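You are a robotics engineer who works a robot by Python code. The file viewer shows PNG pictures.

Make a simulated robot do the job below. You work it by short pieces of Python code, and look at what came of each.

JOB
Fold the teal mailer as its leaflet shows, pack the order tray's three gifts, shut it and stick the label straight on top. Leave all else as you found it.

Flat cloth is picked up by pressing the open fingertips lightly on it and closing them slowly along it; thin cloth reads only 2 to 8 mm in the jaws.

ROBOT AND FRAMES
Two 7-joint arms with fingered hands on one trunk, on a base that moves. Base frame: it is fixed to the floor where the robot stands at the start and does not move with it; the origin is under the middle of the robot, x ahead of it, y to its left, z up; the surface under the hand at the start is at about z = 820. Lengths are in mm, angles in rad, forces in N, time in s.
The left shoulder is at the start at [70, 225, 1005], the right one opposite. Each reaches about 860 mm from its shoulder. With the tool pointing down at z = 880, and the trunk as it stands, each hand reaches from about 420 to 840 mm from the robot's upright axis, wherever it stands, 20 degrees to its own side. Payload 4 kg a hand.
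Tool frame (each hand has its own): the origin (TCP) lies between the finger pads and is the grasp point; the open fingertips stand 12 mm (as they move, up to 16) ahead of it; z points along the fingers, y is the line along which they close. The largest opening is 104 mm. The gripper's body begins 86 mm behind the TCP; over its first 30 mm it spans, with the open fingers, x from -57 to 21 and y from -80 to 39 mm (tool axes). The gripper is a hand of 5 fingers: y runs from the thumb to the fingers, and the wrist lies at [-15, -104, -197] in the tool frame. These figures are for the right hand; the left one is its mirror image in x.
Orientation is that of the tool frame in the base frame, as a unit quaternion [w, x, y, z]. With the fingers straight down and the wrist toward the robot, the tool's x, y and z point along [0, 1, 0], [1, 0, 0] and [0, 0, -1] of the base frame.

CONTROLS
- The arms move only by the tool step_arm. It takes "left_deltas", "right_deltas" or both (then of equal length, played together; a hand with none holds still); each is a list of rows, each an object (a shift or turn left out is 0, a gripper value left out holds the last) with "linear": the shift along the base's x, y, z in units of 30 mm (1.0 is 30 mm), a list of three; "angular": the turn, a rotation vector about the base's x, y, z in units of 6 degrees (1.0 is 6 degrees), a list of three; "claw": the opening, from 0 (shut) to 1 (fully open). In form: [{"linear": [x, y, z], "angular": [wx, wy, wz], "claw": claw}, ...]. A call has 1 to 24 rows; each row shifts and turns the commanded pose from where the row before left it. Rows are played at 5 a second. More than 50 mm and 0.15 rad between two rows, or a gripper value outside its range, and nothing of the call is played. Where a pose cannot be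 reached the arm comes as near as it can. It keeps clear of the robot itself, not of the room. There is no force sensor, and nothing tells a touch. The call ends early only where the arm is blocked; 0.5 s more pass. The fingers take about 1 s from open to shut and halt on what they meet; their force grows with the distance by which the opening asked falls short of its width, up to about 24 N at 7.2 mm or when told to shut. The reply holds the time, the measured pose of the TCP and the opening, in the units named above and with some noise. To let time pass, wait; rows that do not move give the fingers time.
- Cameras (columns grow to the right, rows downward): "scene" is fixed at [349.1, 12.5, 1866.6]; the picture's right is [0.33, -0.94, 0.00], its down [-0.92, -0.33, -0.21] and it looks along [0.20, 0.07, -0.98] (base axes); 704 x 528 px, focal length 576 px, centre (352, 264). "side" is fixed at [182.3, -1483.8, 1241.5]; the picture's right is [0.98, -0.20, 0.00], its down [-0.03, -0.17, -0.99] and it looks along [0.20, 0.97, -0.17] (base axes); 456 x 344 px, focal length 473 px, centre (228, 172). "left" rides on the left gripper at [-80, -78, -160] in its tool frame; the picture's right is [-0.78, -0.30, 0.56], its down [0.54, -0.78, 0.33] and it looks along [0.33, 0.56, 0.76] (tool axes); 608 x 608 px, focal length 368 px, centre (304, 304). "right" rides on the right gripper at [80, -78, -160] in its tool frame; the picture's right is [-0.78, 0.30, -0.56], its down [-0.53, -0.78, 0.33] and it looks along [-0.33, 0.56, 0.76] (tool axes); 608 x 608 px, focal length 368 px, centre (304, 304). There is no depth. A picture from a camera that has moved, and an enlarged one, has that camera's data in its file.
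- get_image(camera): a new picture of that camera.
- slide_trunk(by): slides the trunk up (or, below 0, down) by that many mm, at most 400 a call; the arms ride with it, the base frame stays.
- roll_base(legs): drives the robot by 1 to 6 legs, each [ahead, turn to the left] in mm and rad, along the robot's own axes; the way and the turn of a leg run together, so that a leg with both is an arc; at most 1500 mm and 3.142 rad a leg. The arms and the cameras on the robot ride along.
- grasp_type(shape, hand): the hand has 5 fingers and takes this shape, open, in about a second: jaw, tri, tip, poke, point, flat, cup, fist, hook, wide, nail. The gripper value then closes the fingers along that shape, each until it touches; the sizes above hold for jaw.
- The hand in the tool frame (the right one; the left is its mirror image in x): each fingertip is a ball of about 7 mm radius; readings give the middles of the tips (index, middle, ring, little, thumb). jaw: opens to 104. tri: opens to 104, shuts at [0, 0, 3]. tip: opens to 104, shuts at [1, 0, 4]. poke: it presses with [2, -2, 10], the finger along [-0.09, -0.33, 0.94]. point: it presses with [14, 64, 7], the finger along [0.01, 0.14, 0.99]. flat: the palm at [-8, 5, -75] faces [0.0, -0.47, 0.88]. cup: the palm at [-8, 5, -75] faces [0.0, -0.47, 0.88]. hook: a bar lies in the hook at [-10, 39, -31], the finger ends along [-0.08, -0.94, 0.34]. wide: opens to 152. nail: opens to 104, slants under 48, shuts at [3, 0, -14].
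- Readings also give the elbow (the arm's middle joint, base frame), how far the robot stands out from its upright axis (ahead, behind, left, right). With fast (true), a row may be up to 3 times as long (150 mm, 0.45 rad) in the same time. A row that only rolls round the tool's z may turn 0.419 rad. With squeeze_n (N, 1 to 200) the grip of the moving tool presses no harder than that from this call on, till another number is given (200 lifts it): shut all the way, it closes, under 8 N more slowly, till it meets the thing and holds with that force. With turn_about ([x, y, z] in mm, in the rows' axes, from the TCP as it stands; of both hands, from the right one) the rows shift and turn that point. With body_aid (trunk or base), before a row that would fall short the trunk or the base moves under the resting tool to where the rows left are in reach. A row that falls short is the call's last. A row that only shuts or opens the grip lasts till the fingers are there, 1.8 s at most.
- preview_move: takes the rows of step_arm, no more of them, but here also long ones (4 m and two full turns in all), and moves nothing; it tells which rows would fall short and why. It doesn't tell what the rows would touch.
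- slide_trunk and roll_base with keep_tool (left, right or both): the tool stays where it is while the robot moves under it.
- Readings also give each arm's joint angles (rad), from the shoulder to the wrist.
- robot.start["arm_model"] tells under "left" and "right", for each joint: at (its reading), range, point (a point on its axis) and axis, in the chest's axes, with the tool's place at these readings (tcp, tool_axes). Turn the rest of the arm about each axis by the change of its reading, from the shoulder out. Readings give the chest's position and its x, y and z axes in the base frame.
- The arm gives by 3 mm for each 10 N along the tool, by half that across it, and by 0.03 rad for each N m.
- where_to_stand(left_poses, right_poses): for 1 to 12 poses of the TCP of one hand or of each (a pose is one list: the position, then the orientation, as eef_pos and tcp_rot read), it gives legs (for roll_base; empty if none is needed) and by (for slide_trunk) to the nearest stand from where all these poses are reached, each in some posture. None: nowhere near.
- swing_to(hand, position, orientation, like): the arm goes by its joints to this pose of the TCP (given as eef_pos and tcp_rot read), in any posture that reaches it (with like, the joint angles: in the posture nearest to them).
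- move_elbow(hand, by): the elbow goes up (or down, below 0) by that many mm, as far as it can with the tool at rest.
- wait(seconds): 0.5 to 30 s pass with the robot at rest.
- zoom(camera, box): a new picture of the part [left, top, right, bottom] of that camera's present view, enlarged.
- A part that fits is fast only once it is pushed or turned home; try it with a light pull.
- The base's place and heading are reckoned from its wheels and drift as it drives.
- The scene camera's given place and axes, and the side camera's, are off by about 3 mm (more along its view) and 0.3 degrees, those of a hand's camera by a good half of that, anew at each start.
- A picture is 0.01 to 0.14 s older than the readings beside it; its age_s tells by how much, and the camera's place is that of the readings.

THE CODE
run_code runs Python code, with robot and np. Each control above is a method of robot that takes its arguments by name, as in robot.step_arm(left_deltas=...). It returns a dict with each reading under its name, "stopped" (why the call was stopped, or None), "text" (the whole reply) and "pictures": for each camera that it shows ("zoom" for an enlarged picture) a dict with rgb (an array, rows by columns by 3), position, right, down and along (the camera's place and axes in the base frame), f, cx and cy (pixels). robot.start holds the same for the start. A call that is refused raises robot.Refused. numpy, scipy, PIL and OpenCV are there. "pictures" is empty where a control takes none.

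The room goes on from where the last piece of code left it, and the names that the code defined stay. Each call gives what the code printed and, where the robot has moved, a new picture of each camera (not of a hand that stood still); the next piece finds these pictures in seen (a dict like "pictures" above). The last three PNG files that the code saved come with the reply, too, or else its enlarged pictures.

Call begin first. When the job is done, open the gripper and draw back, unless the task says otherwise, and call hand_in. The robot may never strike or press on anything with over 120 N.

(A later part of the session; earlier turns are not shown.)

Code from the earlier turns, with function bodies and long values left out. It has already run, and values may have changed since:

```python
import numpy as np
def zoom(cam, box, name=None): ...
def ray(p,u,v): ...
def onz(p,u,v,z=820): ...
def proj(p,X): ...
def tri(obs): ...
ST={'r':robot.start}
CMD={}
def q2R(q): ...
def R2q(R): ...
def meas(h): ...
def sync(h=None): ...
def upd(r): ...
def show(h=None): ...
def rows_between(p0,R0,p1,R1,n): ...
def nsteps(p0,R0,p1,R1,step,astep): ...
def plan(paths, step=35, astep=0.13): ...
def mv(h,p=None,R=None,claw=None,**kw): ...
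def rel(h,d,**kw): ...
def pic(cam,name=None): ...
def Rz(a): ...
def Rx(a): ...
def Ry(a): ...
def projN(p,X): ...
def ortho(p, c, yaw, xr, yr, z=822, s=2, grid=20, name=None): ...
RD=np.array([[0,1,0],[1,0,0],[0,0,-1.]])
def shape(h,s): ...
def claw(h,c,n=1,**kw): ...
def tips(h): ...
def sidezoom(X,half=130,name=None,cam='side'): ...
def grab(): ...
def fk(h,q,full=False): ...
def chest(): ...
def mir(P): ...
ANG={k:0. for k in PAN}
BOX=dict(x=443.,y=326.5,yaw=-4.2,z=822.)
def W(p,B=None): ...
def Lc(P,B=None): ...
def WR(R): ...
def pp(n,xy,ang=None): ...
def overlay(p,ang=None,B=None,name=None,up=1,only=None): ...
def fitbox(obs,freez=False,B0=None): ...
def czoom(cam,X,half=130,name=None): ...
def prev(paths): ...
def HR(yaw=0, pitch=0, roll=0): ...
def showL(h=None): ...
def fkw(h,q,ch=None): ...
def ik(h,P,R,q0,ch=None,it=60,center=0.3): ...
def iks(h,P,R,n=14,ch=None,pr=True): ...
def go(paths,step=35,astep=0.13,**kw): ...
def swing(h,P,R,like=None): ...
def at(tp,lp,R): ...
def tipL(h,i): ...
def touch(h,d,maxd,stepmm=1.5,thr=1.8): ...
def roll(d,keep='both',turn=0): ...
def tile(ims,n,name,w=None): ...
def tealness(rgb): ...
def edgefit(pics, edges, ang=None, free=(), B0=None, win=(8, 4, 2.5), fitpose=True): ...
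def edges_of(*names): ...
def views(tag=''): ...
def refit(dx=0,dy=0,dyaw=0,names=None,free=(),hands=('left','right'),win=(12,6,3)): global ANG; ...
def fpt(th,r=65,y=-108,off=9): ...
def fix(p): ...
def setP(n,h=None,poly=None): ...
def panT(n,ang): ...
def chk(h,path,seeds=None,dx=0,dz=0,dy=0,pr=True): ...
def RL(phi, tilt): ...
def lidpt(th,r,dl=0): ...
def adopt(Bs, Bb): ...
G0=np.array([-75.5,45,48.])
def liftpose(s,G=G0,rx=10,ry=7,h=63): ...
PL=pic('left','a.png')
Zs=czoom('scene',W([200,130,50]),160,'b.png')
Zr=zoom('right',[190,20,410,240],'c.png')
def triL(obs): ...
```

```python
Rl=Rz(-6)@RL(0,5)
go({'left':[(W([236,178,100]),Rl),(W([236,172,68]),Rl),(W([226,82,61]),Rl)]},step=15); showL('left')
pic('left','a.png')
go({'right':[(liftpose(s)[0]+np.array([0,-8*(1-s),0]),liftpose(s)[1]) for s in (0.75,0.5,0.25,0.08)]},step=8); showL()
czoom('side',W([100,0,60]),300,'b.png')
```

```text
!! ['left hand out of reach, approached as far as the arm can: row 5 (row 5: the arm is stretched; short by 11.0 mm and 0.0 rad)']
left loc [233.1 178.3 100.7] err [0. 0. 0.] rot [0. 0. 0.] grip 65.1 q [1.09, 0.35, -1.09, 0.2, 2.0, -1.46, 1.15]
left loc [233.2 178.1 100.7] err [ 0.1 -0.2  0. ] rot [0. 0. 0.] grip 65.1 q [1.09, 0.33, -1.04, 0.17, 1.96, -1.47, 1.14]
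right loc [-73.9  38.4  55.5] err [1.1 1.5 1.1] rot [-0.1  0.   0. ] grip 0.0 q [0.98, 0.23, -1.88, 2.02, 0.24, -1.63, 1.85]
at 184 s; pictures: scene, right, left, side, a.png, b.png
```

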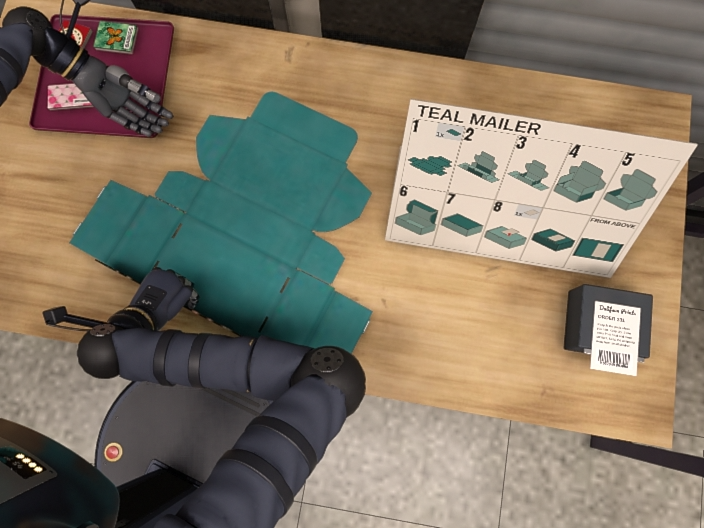

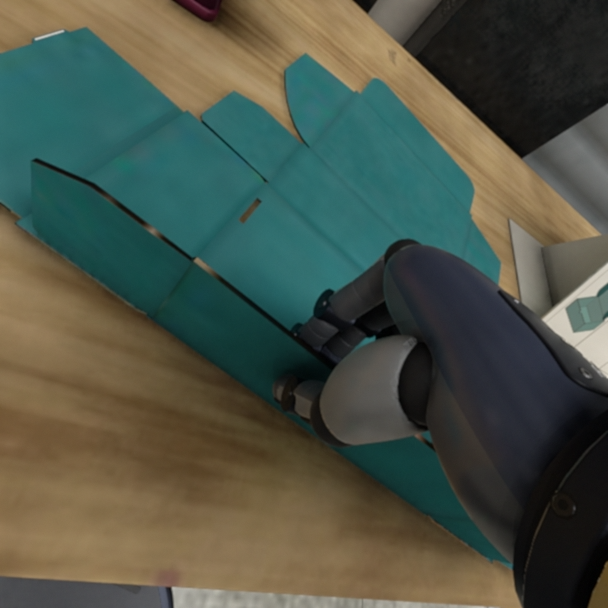

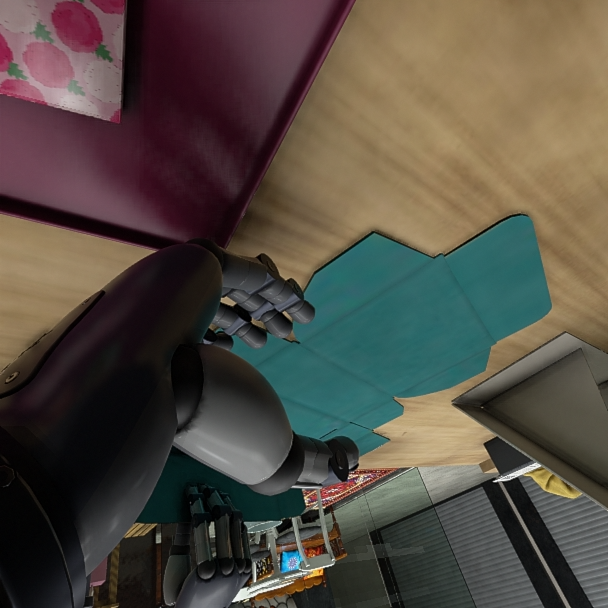

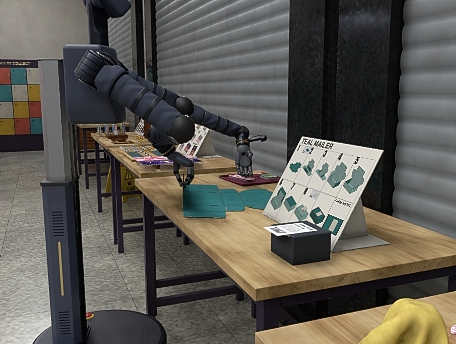

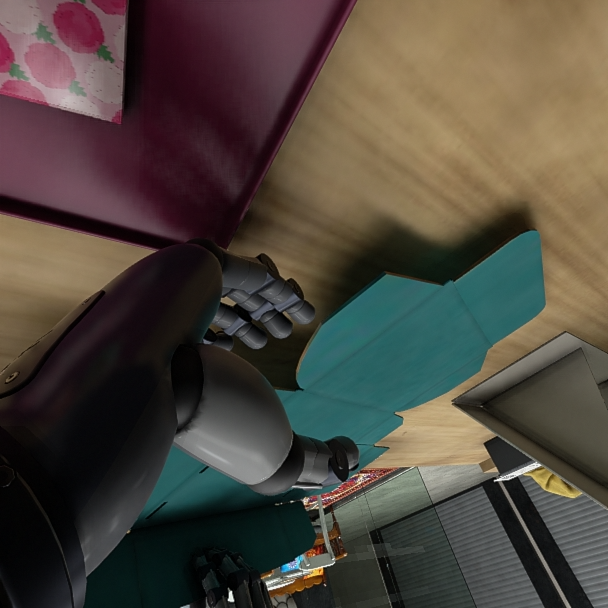

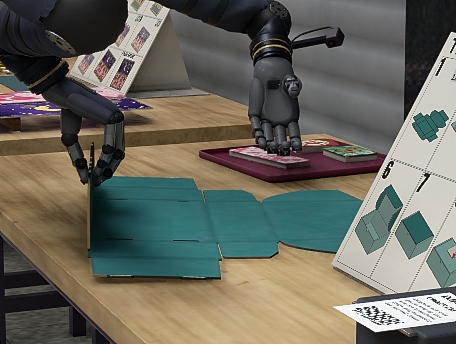

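```python
class Short(Exception): pass
_go0=go
def go(paths,soft=False,**kw):
    ok=_go0(paths,**kw)
    if not ok and not soft: raise Short('move fell short')
    return ok
def mv(h,p=None,R=None,claw=None,**kw): return go({h:[(p,R,claw)]},**kw)
def rel(h,d,**kw): return mv(h,CMD[h][0]+np.array(d,float),**kw)
def relL(h,d,**kw): return rel(h,Rz(BOX['yaw'])@np.array(d,float),**kw)
for yw,dz in [(0,0),(0,-50),(6,0),(6,-40)]:
    Rl=Rz(yw)@RL(0,5)
    chk('left',[(W([226,178,100]),Rl),(W([226,172,68]),Rl),(W([226,82,61]),Rl)],seeds=[[0.99, 0.69, -1.11, 0.8, 1.99, -1.29, 1.49]],dz=dz)
    chk('right',[liftpose(1),liftpose(0)],seeds=[ST['r']['right_joint angles']],dz=dz)
```

```text
left 0 0 margins [0.59, 0.44, 0.54] minelbow 277 [0.83, 0.45, -0.56, 0.66, 1.56, -1.42, 1.45] [0.81, 0.25, -0.48, 0.58, 1.39, -1.31, 1.46]
right 0 0 margins [0.32, 0.47] minelbow 157 [0.66, 0.35, -1.33, 2.19, 0.26, -1.68, 1.43] [0.06, 0.1, -1.04, 1.98, -0.42, -1.54, 0.9]
left 0 -50 margins [0.58, 0.58, 0.69] minelbow 232 [0.84, 0.55, -0.64, 0.86, 1.66, -1.43, 1.6] [0.81, 0.36, -0.62, 0.83, 1.51, -1.31, 1.65]
right 0 -50 margins [0.25, 0.26] minelbow 118 [1.0, 0.35, -1.49, 2.26, 0.52, -1.71, 1.68] [0.24, 0.13, -1.15, 2.09, -0.3, -1.75, 1.0]
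left 0 0 margins [0.69, 0.67, 0.71] minelbow 259 [0.74, 0.51, -0.56, 0.84, 1.59, -1.32, 1.6] [0.72, 0.31, -0.52, 0.77, 1.42, -1.21, 1.63]
right 0 0 margins [0.32, 0.47] minelbow 157 [0.66, 0.35, -1.33, 2.19, 0.26, -1.68, 1.43] [0.06, 0.1, -1.04, 1.98, -0.42, -1.54, 0.9]
left 0 -40 margins [0.69, 0.68, 0.79] minelbow 226 [0.76, 0.59, -0.62, 0.98, 1.64, -1.32, 1.71] [0.73, 0.39, -0.6, 0.94, 1.48, -1.22, 1.77]
right 0 -40 margins [0.26, 0.31] minelbow 123 [0.93, 0.35, -1.46, 2.25, 0.47, -1.71, 1.63] [0.18, 0.11, -1.11, 2.07, -0.34, -1.7, 0.95]
at 184 s; pictures: none, as the robot has not moved
```

```python
Rl=Rz(4)@RL(0,5)
mv('left',W([224,185,105]),Rl,step=15)
go({'right':[liftpose(s) for s in (0.25,0.5,0.75,1.0)]},step=10)
mv('left',W([226,175,66]),Rl,step=15); showL('left')
pic('left','a.png'); czoom('scene',W([200,130,50]),160,'b.png');
```

```text
left loc [226.3 175.8  68.9] err [0.3 0.8 2.9] rot [ 0.4 -0.2 -0.1] grip 63.1 q [0.91, 0.54, -1.08, 0.64, 2.04, -1.17, 1.41]
at 188 s; pictures: scene, right, left, side, a.png, b.png
```

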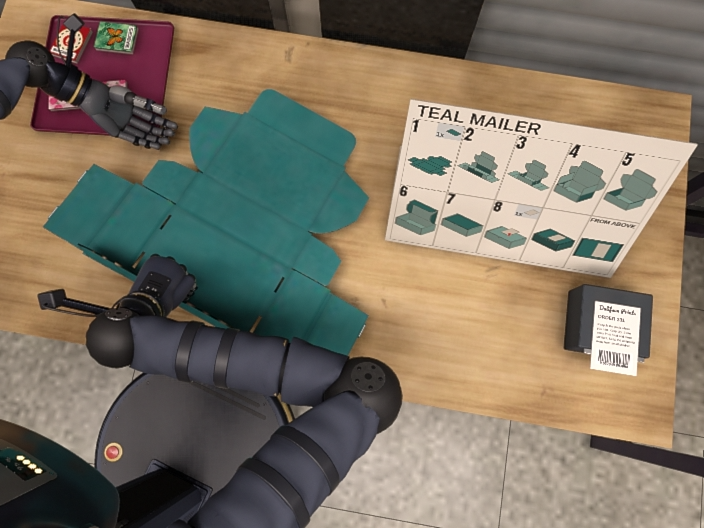

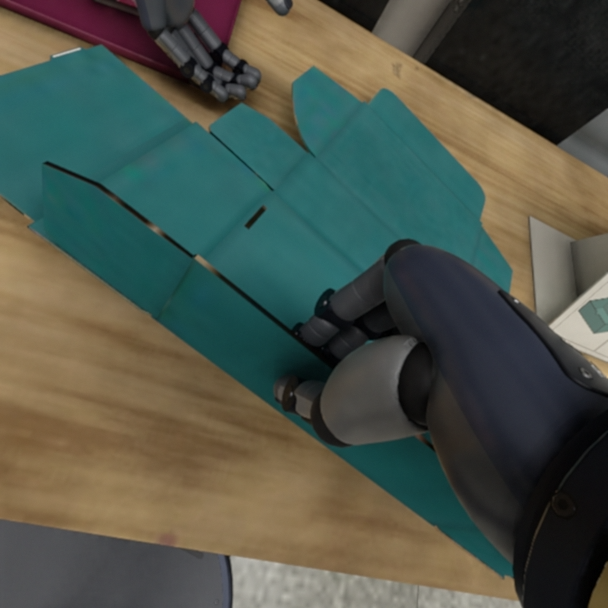

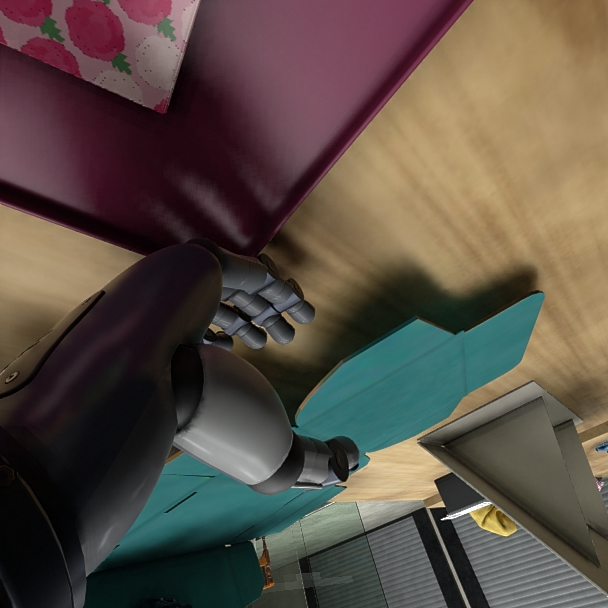

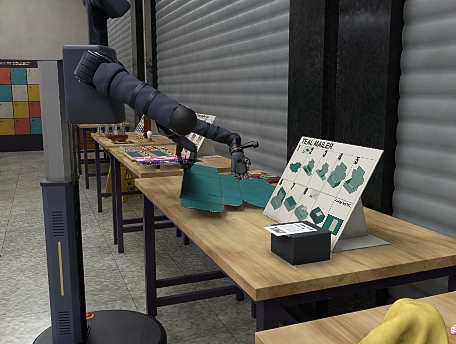

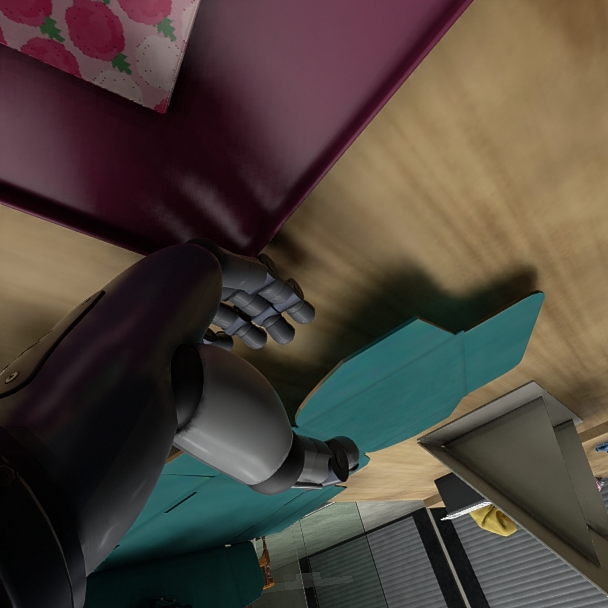

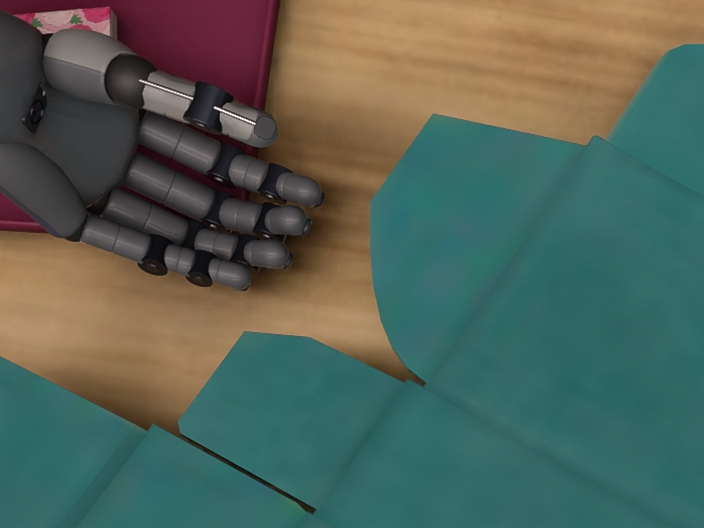

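```python
relL('left',[0,0,7]); showL('left')
PL=pic('left'); Zs=czoom('scene',W([200,130,50]),160)
PL0=seen['left']
print('wing far',triL([(PL0,417,318),(Zs,434,114)]))
print('wing near',triL([(PL0,345,360),(Zs,372,205)]))
print('lid corner',triL([(PL0,462,332),(Zs,595,136)]))
print('lid hinge',triL([(PL0,297,424),(Zs,425,384)]))
print(tipL('left',0),tipL('left',1),tipL('left',2),tipL('left',3))
czoom('side',W([220,150,40]),110,'a.png');
```

```text
left loc [225.4 174.2  73. ] err [-0.6 -0.8  0. ] rot [ 0.2 -0.1 -0.1] grip 66.4 q [0.91, 0.55, -1.08, 0.68, 2.04, -1.17, 1.43]
wing far (array([284.4, 127.4,  42.3]), [0.4, 0.4])
wing near (array([232.3, 133.8,  46.8]), [1.7, 1.7])
lid corner (array([304.3,  57.1,  31.1]), [0.2, 0.2])
lid hinge (array([159.6,  77.7,  45.3]), [0.1, 0.1])
[231.6 174.8  34.4] [214.9 173.3  30.5] [197.7 176.3  33. ] [182.7 187.3  32.3]
at 189 s; pictures: scene, left, side, a.png
```

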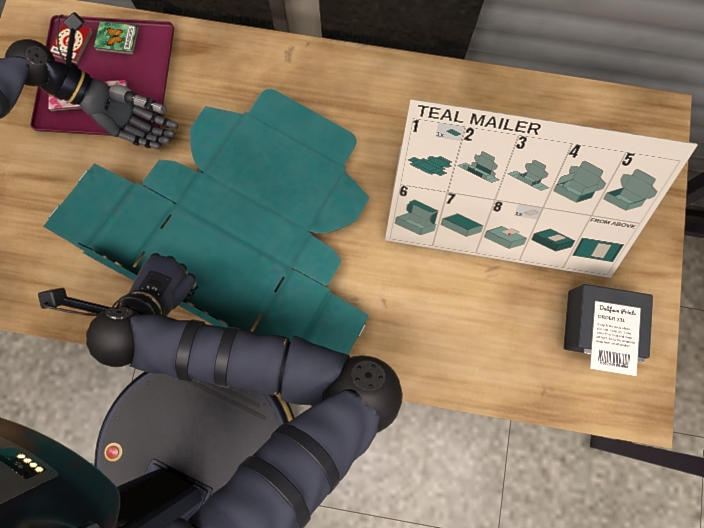

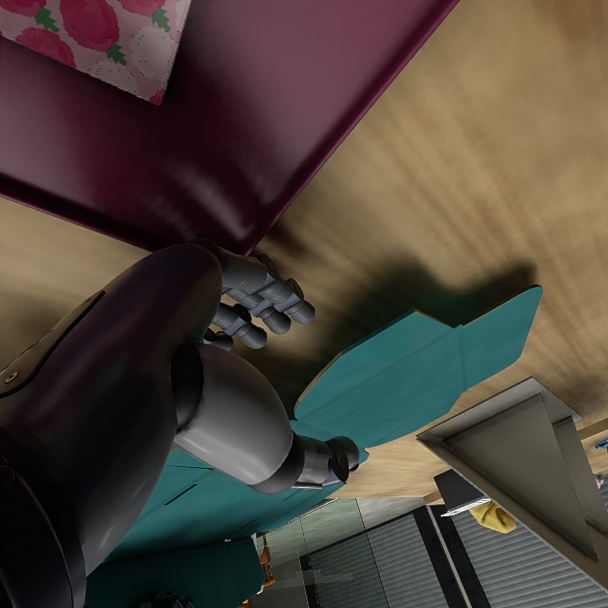

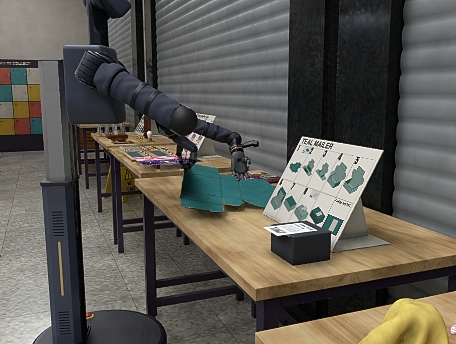

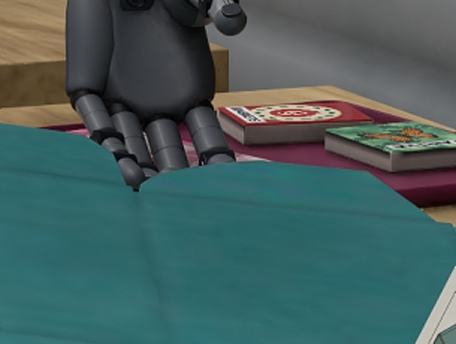

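```python
go({'right':[liftpose(1,rx=13,ry=8,h=85)]},step=8)
go({'left':[(W([224,135,71]),Rl),(W([222,105,65]),Rl),(W([220,68,65]),Rl)]},step=12); showL('left'); print(tips('left'))
pic('left','a.png'); czoom('scene',W([200,100,50]),160,'b.png');
```

```text
left loc [220.9  66.1  63.8] err [ 0.9 -1.9 -1.2] rot [ 0.2 -0.2 -0.1] grip 65.3 q [0.89, 0.44, -1.13, 0.8, 1.96, -1.0, 1.61]
[[ -6.1  38.5   3.3]
 [ 11.4  38.9   4.2]
 [ 27.6  40.1  -0.3]
 [ 41.8  41.9 -12.2]
 [  0.  -39.6   2.6]]
at 193 s; pictures: scene, right, left, side, a.png, b.png
```

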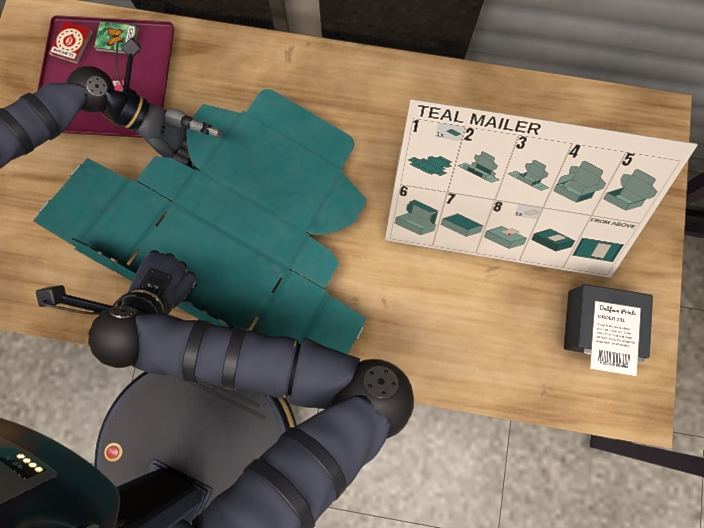

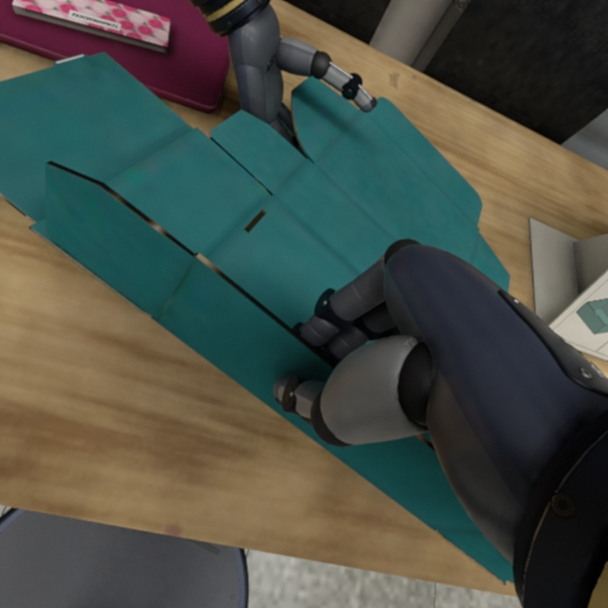

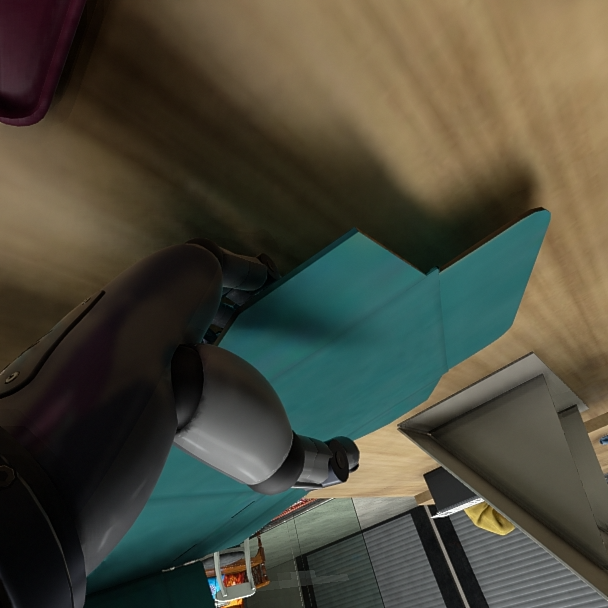

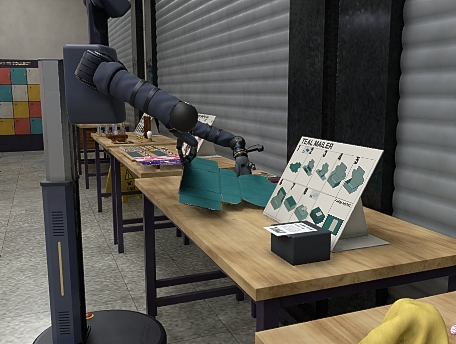

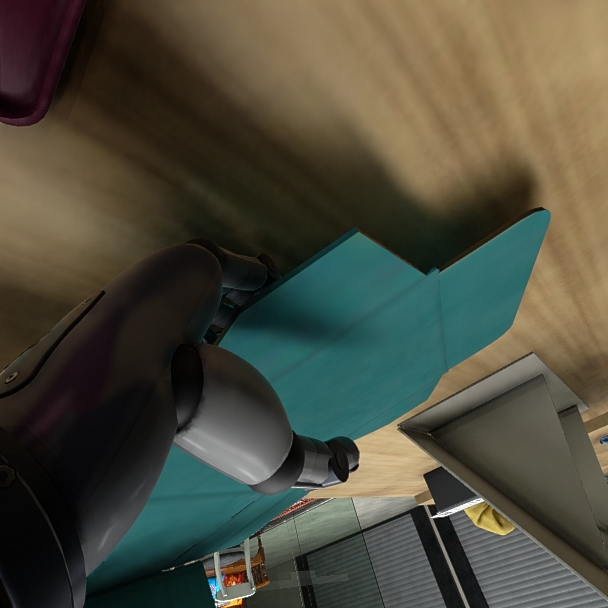

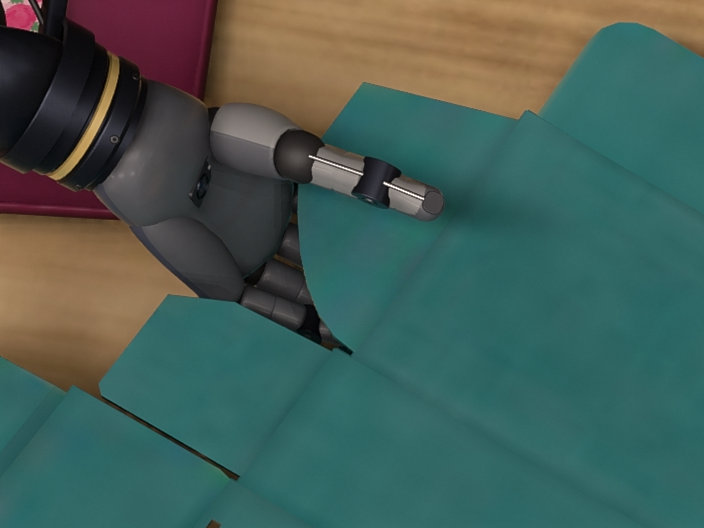

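```python
relL('left',[8,0,0])
go({'right':[(liftpose(s,rx=13,ry=8,h=85)[0]+np.array([0,-6*(1-s),0]),liftpose(s,rx=13,ry=8,h=85)[1]) for s in (0.75,0.5,0.25,0.02)]},step=8); showL()
czoom('side',W([80,0,40]),260,'a.png'); czoom('scene',W([100,0,30]),330,'b.png');
```

```text
left loc [229.   67.6  64.2] err [ 1.  -0.4 -0.8] rot [ 0.  -0.2 -0.1] grip 65.3 q [0.91, 0.4, -1.12, 0.72, 1.96, -1.02, 1.58]
right loc [-75.1  40.8  50.4] err [0.2 1.9 0.3] rot [-0.  -0.1  0.2] grip 0.0 q [0.97, 0.22, -1.88, 2.0, 0.22, -1.64, 1.84]
at 197 s; pictures: scene, right, left, side, a.png, b.png
```

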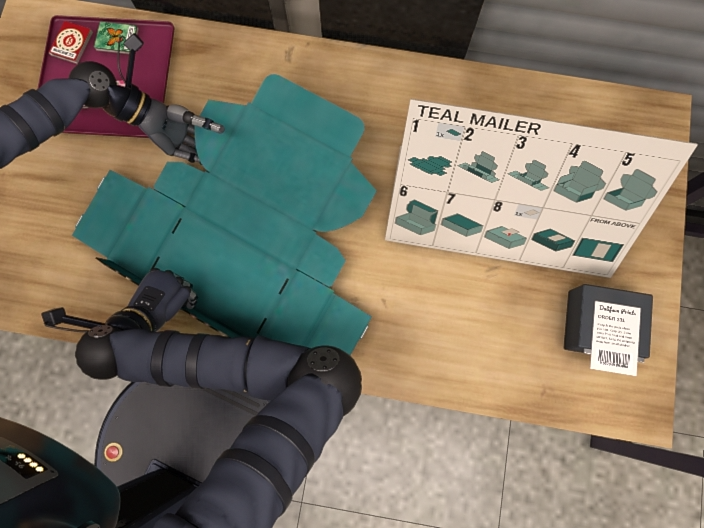

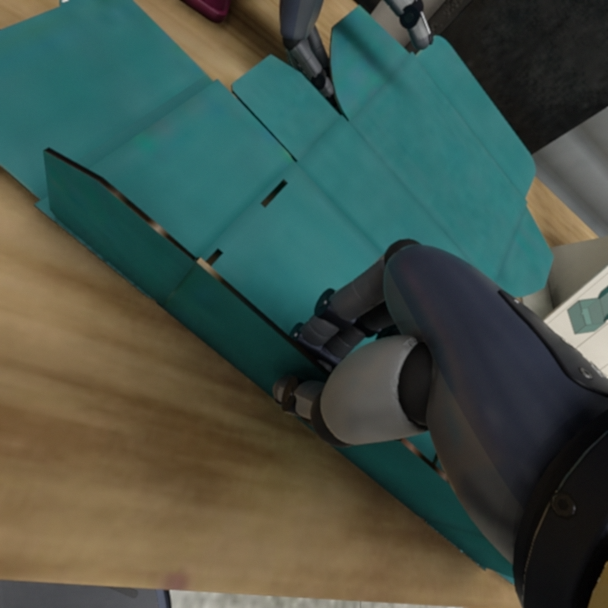

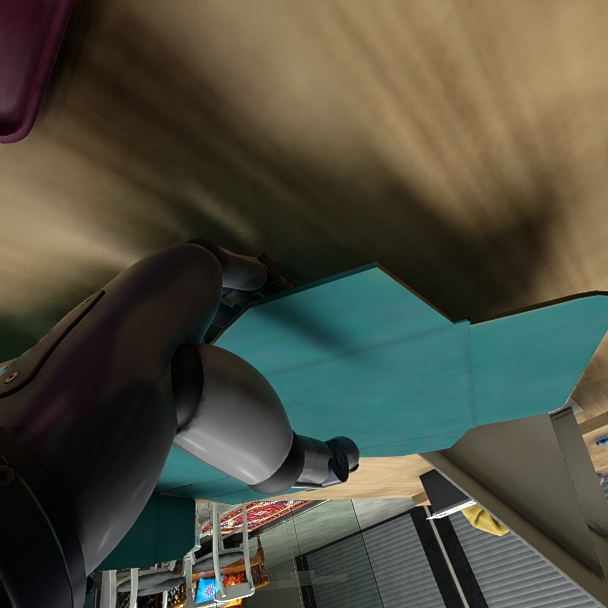

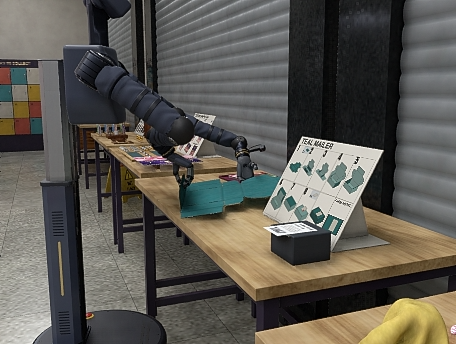

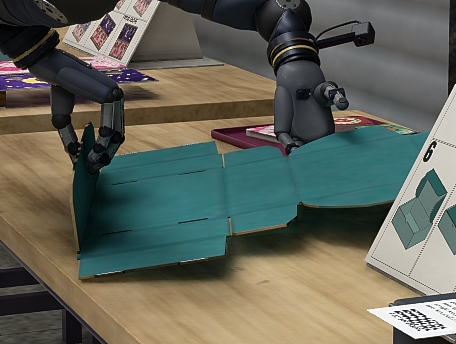

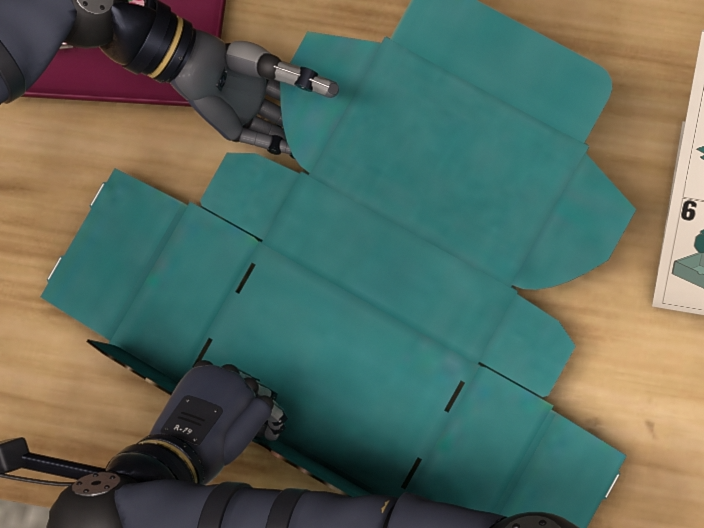

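```python
claw('right',1.0,squeeze_n=200)
Rr=Rz(-8)@HR(0)
go({'right':[(W([-66,38,40]),Rr),(W([-64,38,6.5]),Rr)]},step=7); showL('right'); print(tips('right'))
ANG['back']=17
Bs,Bb,A,Zs,ps=refit(-5,-14,-8,names=['oL','iL','oR','iR','beL','beR','lid','tuck','wR'],free=('back','lid'),hands=('right',),win=(20,10,5,3))
overlay(Zs,A,Bs,name='a.png'); czoom('side',W([80,0,40]),260,'b.png');
```

```text
right loc [-63.5  40.3  12.4] err [0.5 2.3 5.9] rot [-0.2 -0.8  0.2] grip 96.8 q [0.89, 0.17, -1.89, 1.84, 0.18, -1.64, 1.93]
[[  5.5  59.    3.1]
 [-12.1  60.    3.2]
 [-27.   60.    0.1]
 [-43.7  56.9 -18.5]
 [  0.9 -58.8   0.3]]
n 177 rms 0.48 {'x': 451.68, 'y': 297.17, 'yaw': -10.22, 'z': 822.0} {'back': np.float64(15.8), 'lid': np.float64(-1.6)}
n 65 rms 0.56 {'x': 450.26, 'y': 295.56, 'yaw': -10.33, 'z': 822.0} {'back': np.float64(18.0), 'lid': np.float64(-3.3)}
at 207 s; pictures: scene, right, side, a.png, b.png
```

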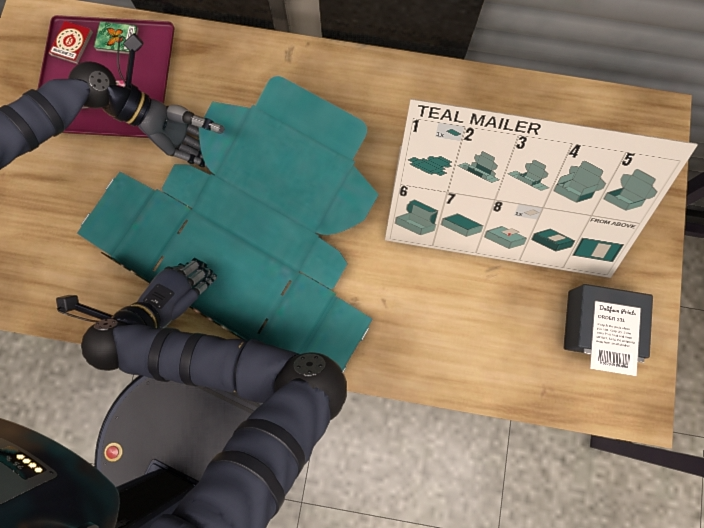

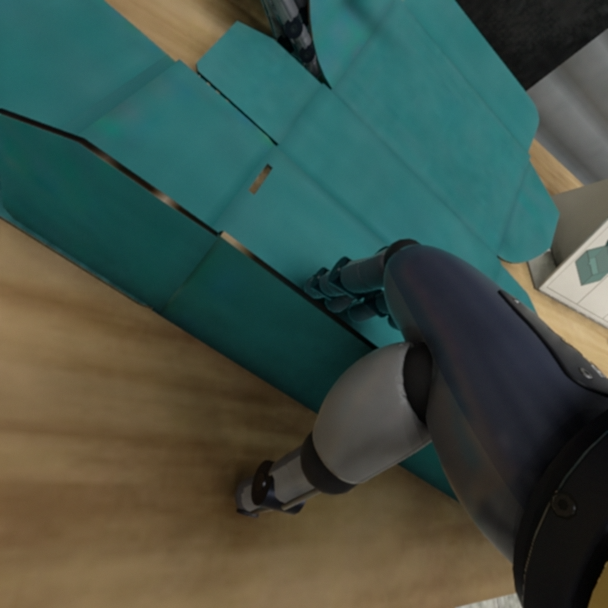

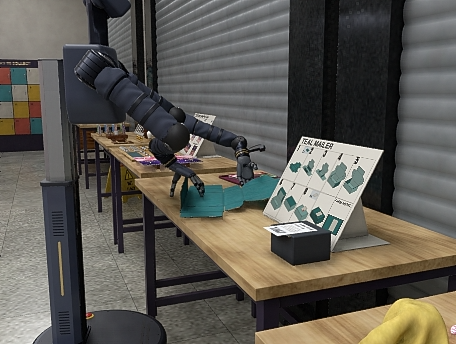

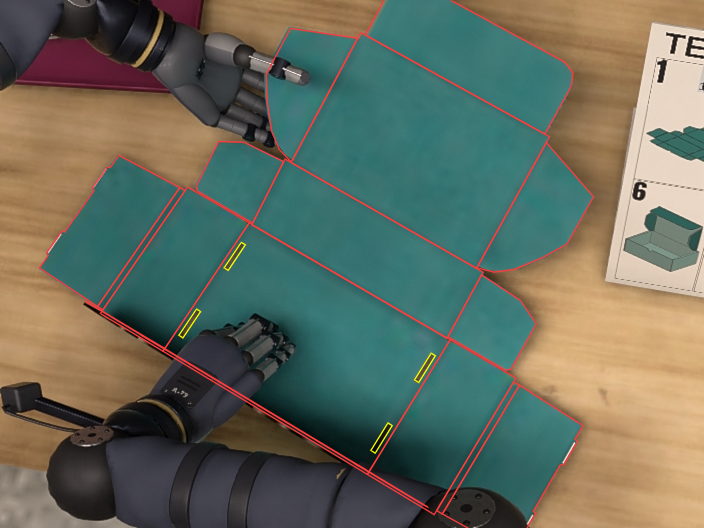

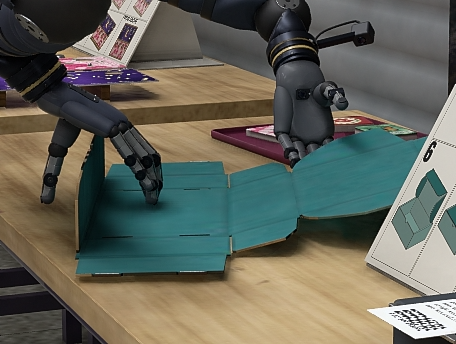

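```python
BOX.update(x=451.,y=296.4,yaw=-10.3)
showL(); print(tipL('left',0),tipL('left',1),tipL('left',2),tipL('left',3))
MF=np.array([11.,30,3])  # pad side of the middle finger
def backpose(th,phi,tilt,yaw,r=135,dl=8,y=104):
    R=Rz(yaw)@RL(phi,tilt); return (at(MF,lidpt(th,r,dl)+[0,y,0],R),R)
print(Lc(meas('left')[0]+meas('left')[1]@MF))
path=[backpose(22,12,4,10,dl=0,y=116),backpose(32,28,3,6,dl=2,y=108),backpose(45,45,3,3,dl=4),backpose(60,62,5,0,dl=6),backpose(75,78,8,0)]
path2=[backpose(90,90,10,0,r=130),backpose(105,98,15,0,r=128,dl=10),backpose(123,105,20,0,r=125,dl=12)]
chk('left',path+path2,seeds=[ST['r']['left_joint angles']]); prev({'left':path+path2})
go({'left':path},step=10); showL(); print(tips('left'))
czoom('side',W([40,0,110]),260,'a.png'); czoom('scene',W([50,0,80]),300,'b.png');
```

```text
left loc [211.7 126.   64.5] err [ 1.8  0.3 -0.5] rot [ 0.  -0.3 -0.1] grip 65.8 q [0.91, 0.4, -1.12, 0.72, 1.96, -1.02, 1.57]
right loc [-72.1  46.6  12.4] err [0.  2.4 5.9] rot [-0.2 -0.8  0.2] grip 96.8 q [0.89, 0.17, -1.89, 1.84, 0.18, -1.64, 1.93]
[217.8 127.6  25.9] [201.  122.5  25.3] [184.7 122.6  23.5] [164.6 133.   17.1]
[201.3 123.   34.3]
left 0 0 margins [0.74, 0.79, 0.83, 0.84, 0.81, 0.75, 0.74, 0.73] minelbow 174 [0.72, 0.34, -0.61, 0.87, 1.5, -1.13, 1.47] [-0.22, 0.33, -0.05, 1.73, 1.78, -0.93, -0.43]
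every row is in reach
left fingertips at the last pose, as now bent (base frame): [[475.0, 390.0, 937.0], [480.0, 394.0, 922.0], [487.0, 403.0, 908.0], [501.0, 418.0, 900.0], [403.0, 413.0, 913.0]]
left loc [ 77.7 104.9 150.6] err [1.1 0.3 1.4] rot [-0.2 -0.3 -0.4] grip 65.8 q [0.26, 0.7, -0.64, 1.61, 2.03, -0.52, 0.25]
right loc [-71.5  46.8  11.8] err [0.6 2.6 5.3] rot [-0.3 -0.7  0.2] grip 96.2 q [0.89, 0.17, -1.89, 1.84, 0.18, -1.64, 1.93]
[[ -6.3  39.6   4.4]
 [  9.7  40.9   5. ]
 [ 27.1  39.4   0.2]
 [ 43.7  47.1 -13.8]
 [  0.  -39.6   2.6]]
at 214 s; pictures: scene, left, side, a.png, b.png
```

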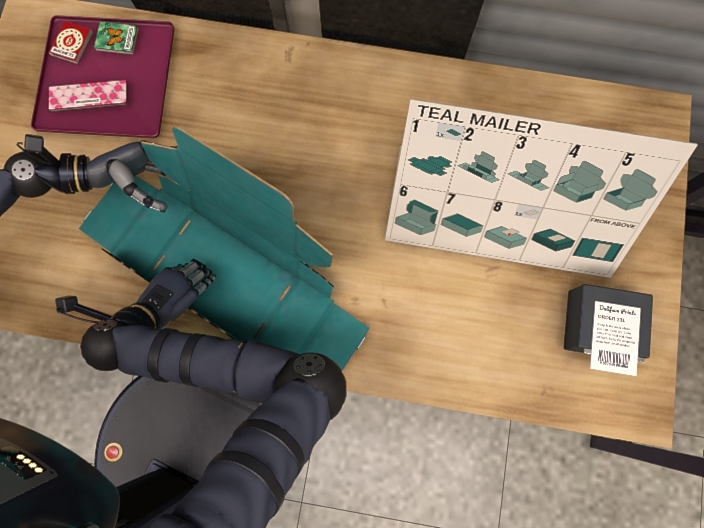

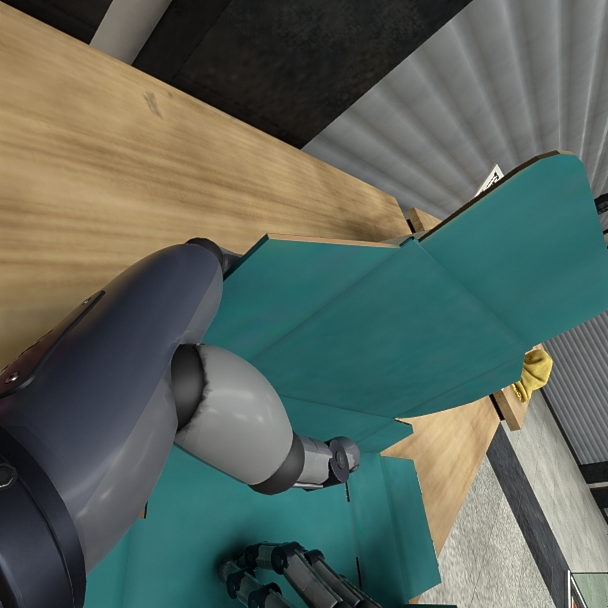

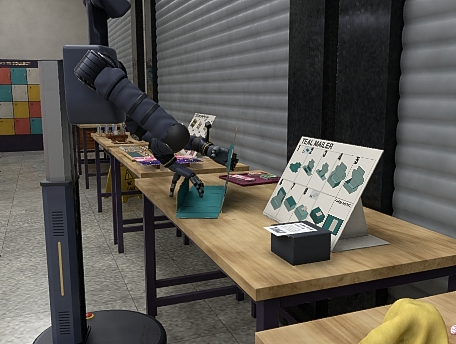

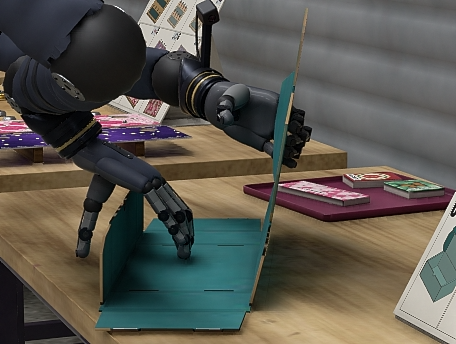

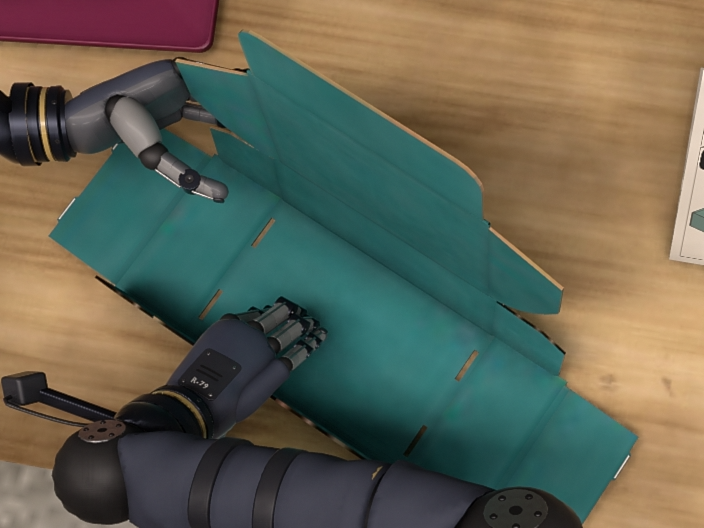

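```python
ANG.update(back=76,lid=8)
Bs,Bb,A,Zs,ps=refit(0,-3,-2,names=['oL','iL','oR','iR','beR','tuck','wR'],free=('back','lid'),hands=('left',),win=(12,6,3))
overlay(Zs,A,Bs,name='a.png')
def armL(h):
    P,R,pts,axs=fkw(h,ST['r'][h+'_joint angles']); return Lc(pts[[1,3,4,5,6]])
print(armL('right')); print(Lc(ST['r']['right_elbow']))
```

```text
n 157 rms 0.58 {'x': 447.49, 'y': 297.28, 'yaw': -12.89, 'z': 822.0} {'back': np.float64(76.0), 'lid': np.float64(4.6)}
n 98 rms 0.83 {'x': 448.73, 'y': 292.88, 'yaw': -13.81, 'z': 822.0} {'back': np.float64(76.2), 'lid': np.float64(4.5)}
[[-333.7 -247.1  484. ]
 [ -80.4 -261.6  271.9]
 [-102.  -167.4  241.7]
 [-177.8   26.1  207. ]
 [-144.2   27.4  163.5]]
[ -82.6 -259.7  274.2]
at 217 s; pictures: a.png
```

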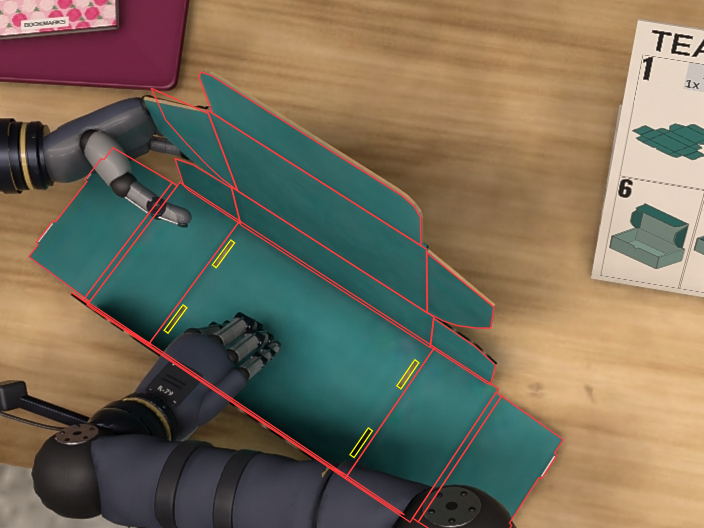

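```python
BOX.update(x=448,y=295.5,yaw=-13.2)
r=upd(robot.move_elbow(hand='right',by=-110)); print([l for l in r['text'].split('\n') if 'elbow' in l]); showL('right'); print(armL('right'))
path2=[backpose(90,90,10,0,r=130,dl=5),backpose(105,98,15,0,r=128,dl=8)]
go({'left':path2},step=8); showL()
czoom('side',W([0,0,110]),260,'a.png'); czoom('scene',W([30,0,80]),300,'b.png');
```

```text
['left_elbow: [218.4, 755.8, 1059.4]', 'right_elbow: [167.0, 69.7, 992.4]']
right loc [-70.7  44.8  11.2] err [0.8 2.8 4.7] rot [-0.  -0.6  0.2] grip 96.7 q [0.27, 0.17, -1.25, 1.84, -0.33, -1.58, 1.28]
[[-317.6 -262.2  484. ]
 [-220.3 -285.9  168.9]
 [-201.4 -186.5  168.6]
 [-175.3   19.   207.6]
 [-141.8   22.2  164.1]]
left loc [  9.5 107.  131.2] err [4.  1.8 2.6] rot [-0.2 -0.4  0.2] grip 64.9 q [0.0, 0.62, -0.41, 1.68, 2.13, -0.66, -0.35]
right loc [-71.9  44.7  11.8] err [-0.3  2.6  5.3] rot [-0.4 -0.6  0. ] grip 95.6 q [0.26, 0.17, -1.25, 1.84, -0.33, -1.59, 1.29]
at 224 s; pictures: scene, left, side, a.png, b.png
```

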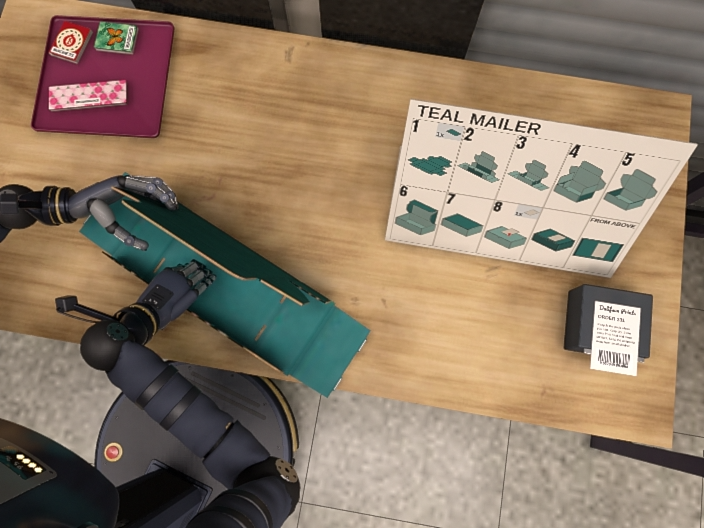

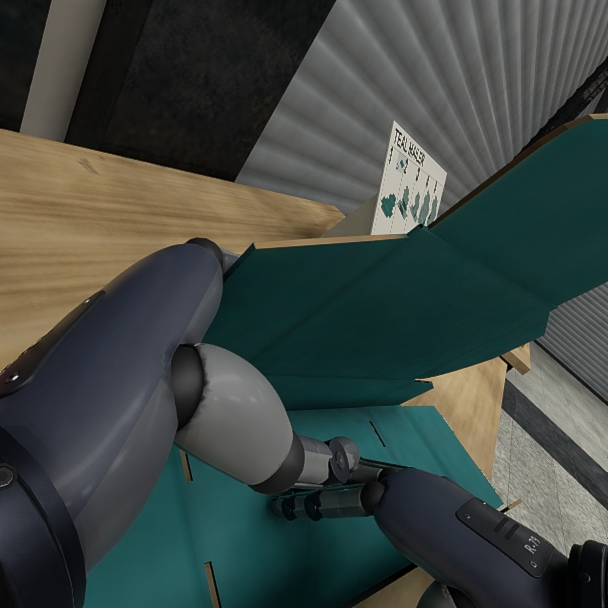

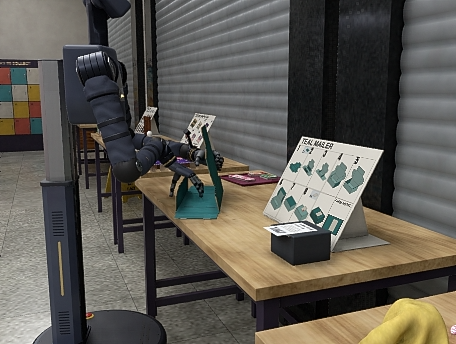

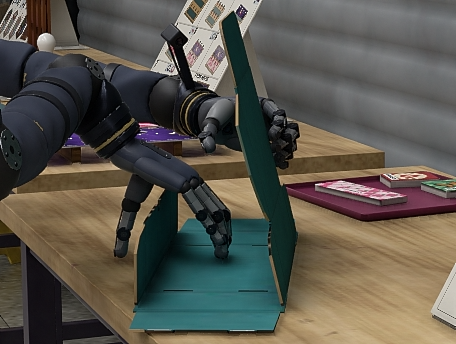

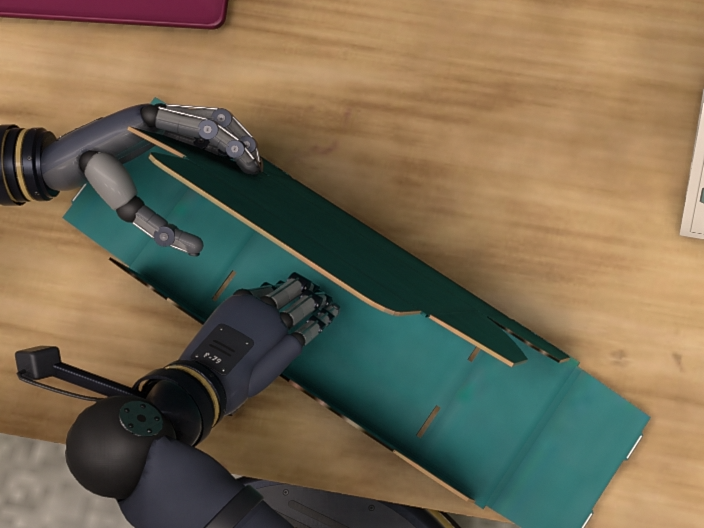

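```python
pf=backpose(127,103,18,0,r=130,dl=8)
print('thumb',Lc(pf[0]+pf[1]@tips('left')[4]),'wrist',Lc(pf[0]+pf[1]@[15,-104,-197]),'cam',Lc(pf[0]+pf[1]@[-80,-78,-160]))
go({'left':[backpose(116,101,17,0,r=130,dl=8),pf]},step=7); showL(); print(tips('left'))
a=czoom('side',W([0,0,110]),260)['rgb']
go({'left':[backpose(105,98,15,0,r=130,dl=5),backpose(90,90,10,0,r=130,dl=0),backpose(80,82,8,0,r=130,dl=0)]},step=10)
robot.wait(seconds=1.5)
b=czoom('side',W([0,0,110]),260)['rgb']; tile([a,b],2,'a.png')
ANG.update(back=90,lid=0)
Bs,Bb,A,Zs,ps=refit(names=['oL','iL','oR','iR','beR','tuck','wR'],free=('back','lid'),hands=('left',),win=(12,6,3))
overlay(Zs,A,Bs,name='b.png');
```

```text
thumb [-77.5 105.9  94.5] wrist [-136.9  304.7  128.5] cam [-132.9  239.1  210.7]
left loc [-35.4 105.4 103.5] err [ 3.5 -0.2 -0.3] rot [ 0.2 -0.3 -0.3] grip 65.0 q [-0.14, 0.6, -0.34, 1.71, 2.13, -0.71, -0.54]
right loc [-72.3  45.   11.7] err [-0.7  2.9  5.2] rot [-0.2 -0.6  0.1] grip 96.5 q [0.26, 0.17, -1.25, 1.84, -0.33, -1.59, 1.29]
[[ -6.   39.3   3.6]
 [ 11.2  38.7   3.6]
 [ 26.9  39.2   1.2]
 [ 43.5  43.4 -12.8]
 [  0.  -39.6   2.6]]
n 142 rms 0.95 {'x': 442.14, 'y': 292.8, 'yaw': -12.29, 'z': 822.0} {'back': np.float64(78.6), 'lid': np.float64(14.9)}
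n 67 rms 0.73 {'x': 442.19, 'y': 286.31, 'yaw': -13.18, 'z': 822.0} {'back': np.float64(87.6), 'lid': np.float64(2.9)}
at 235 s; pictures: scene, left, side, a.png, b.png
```

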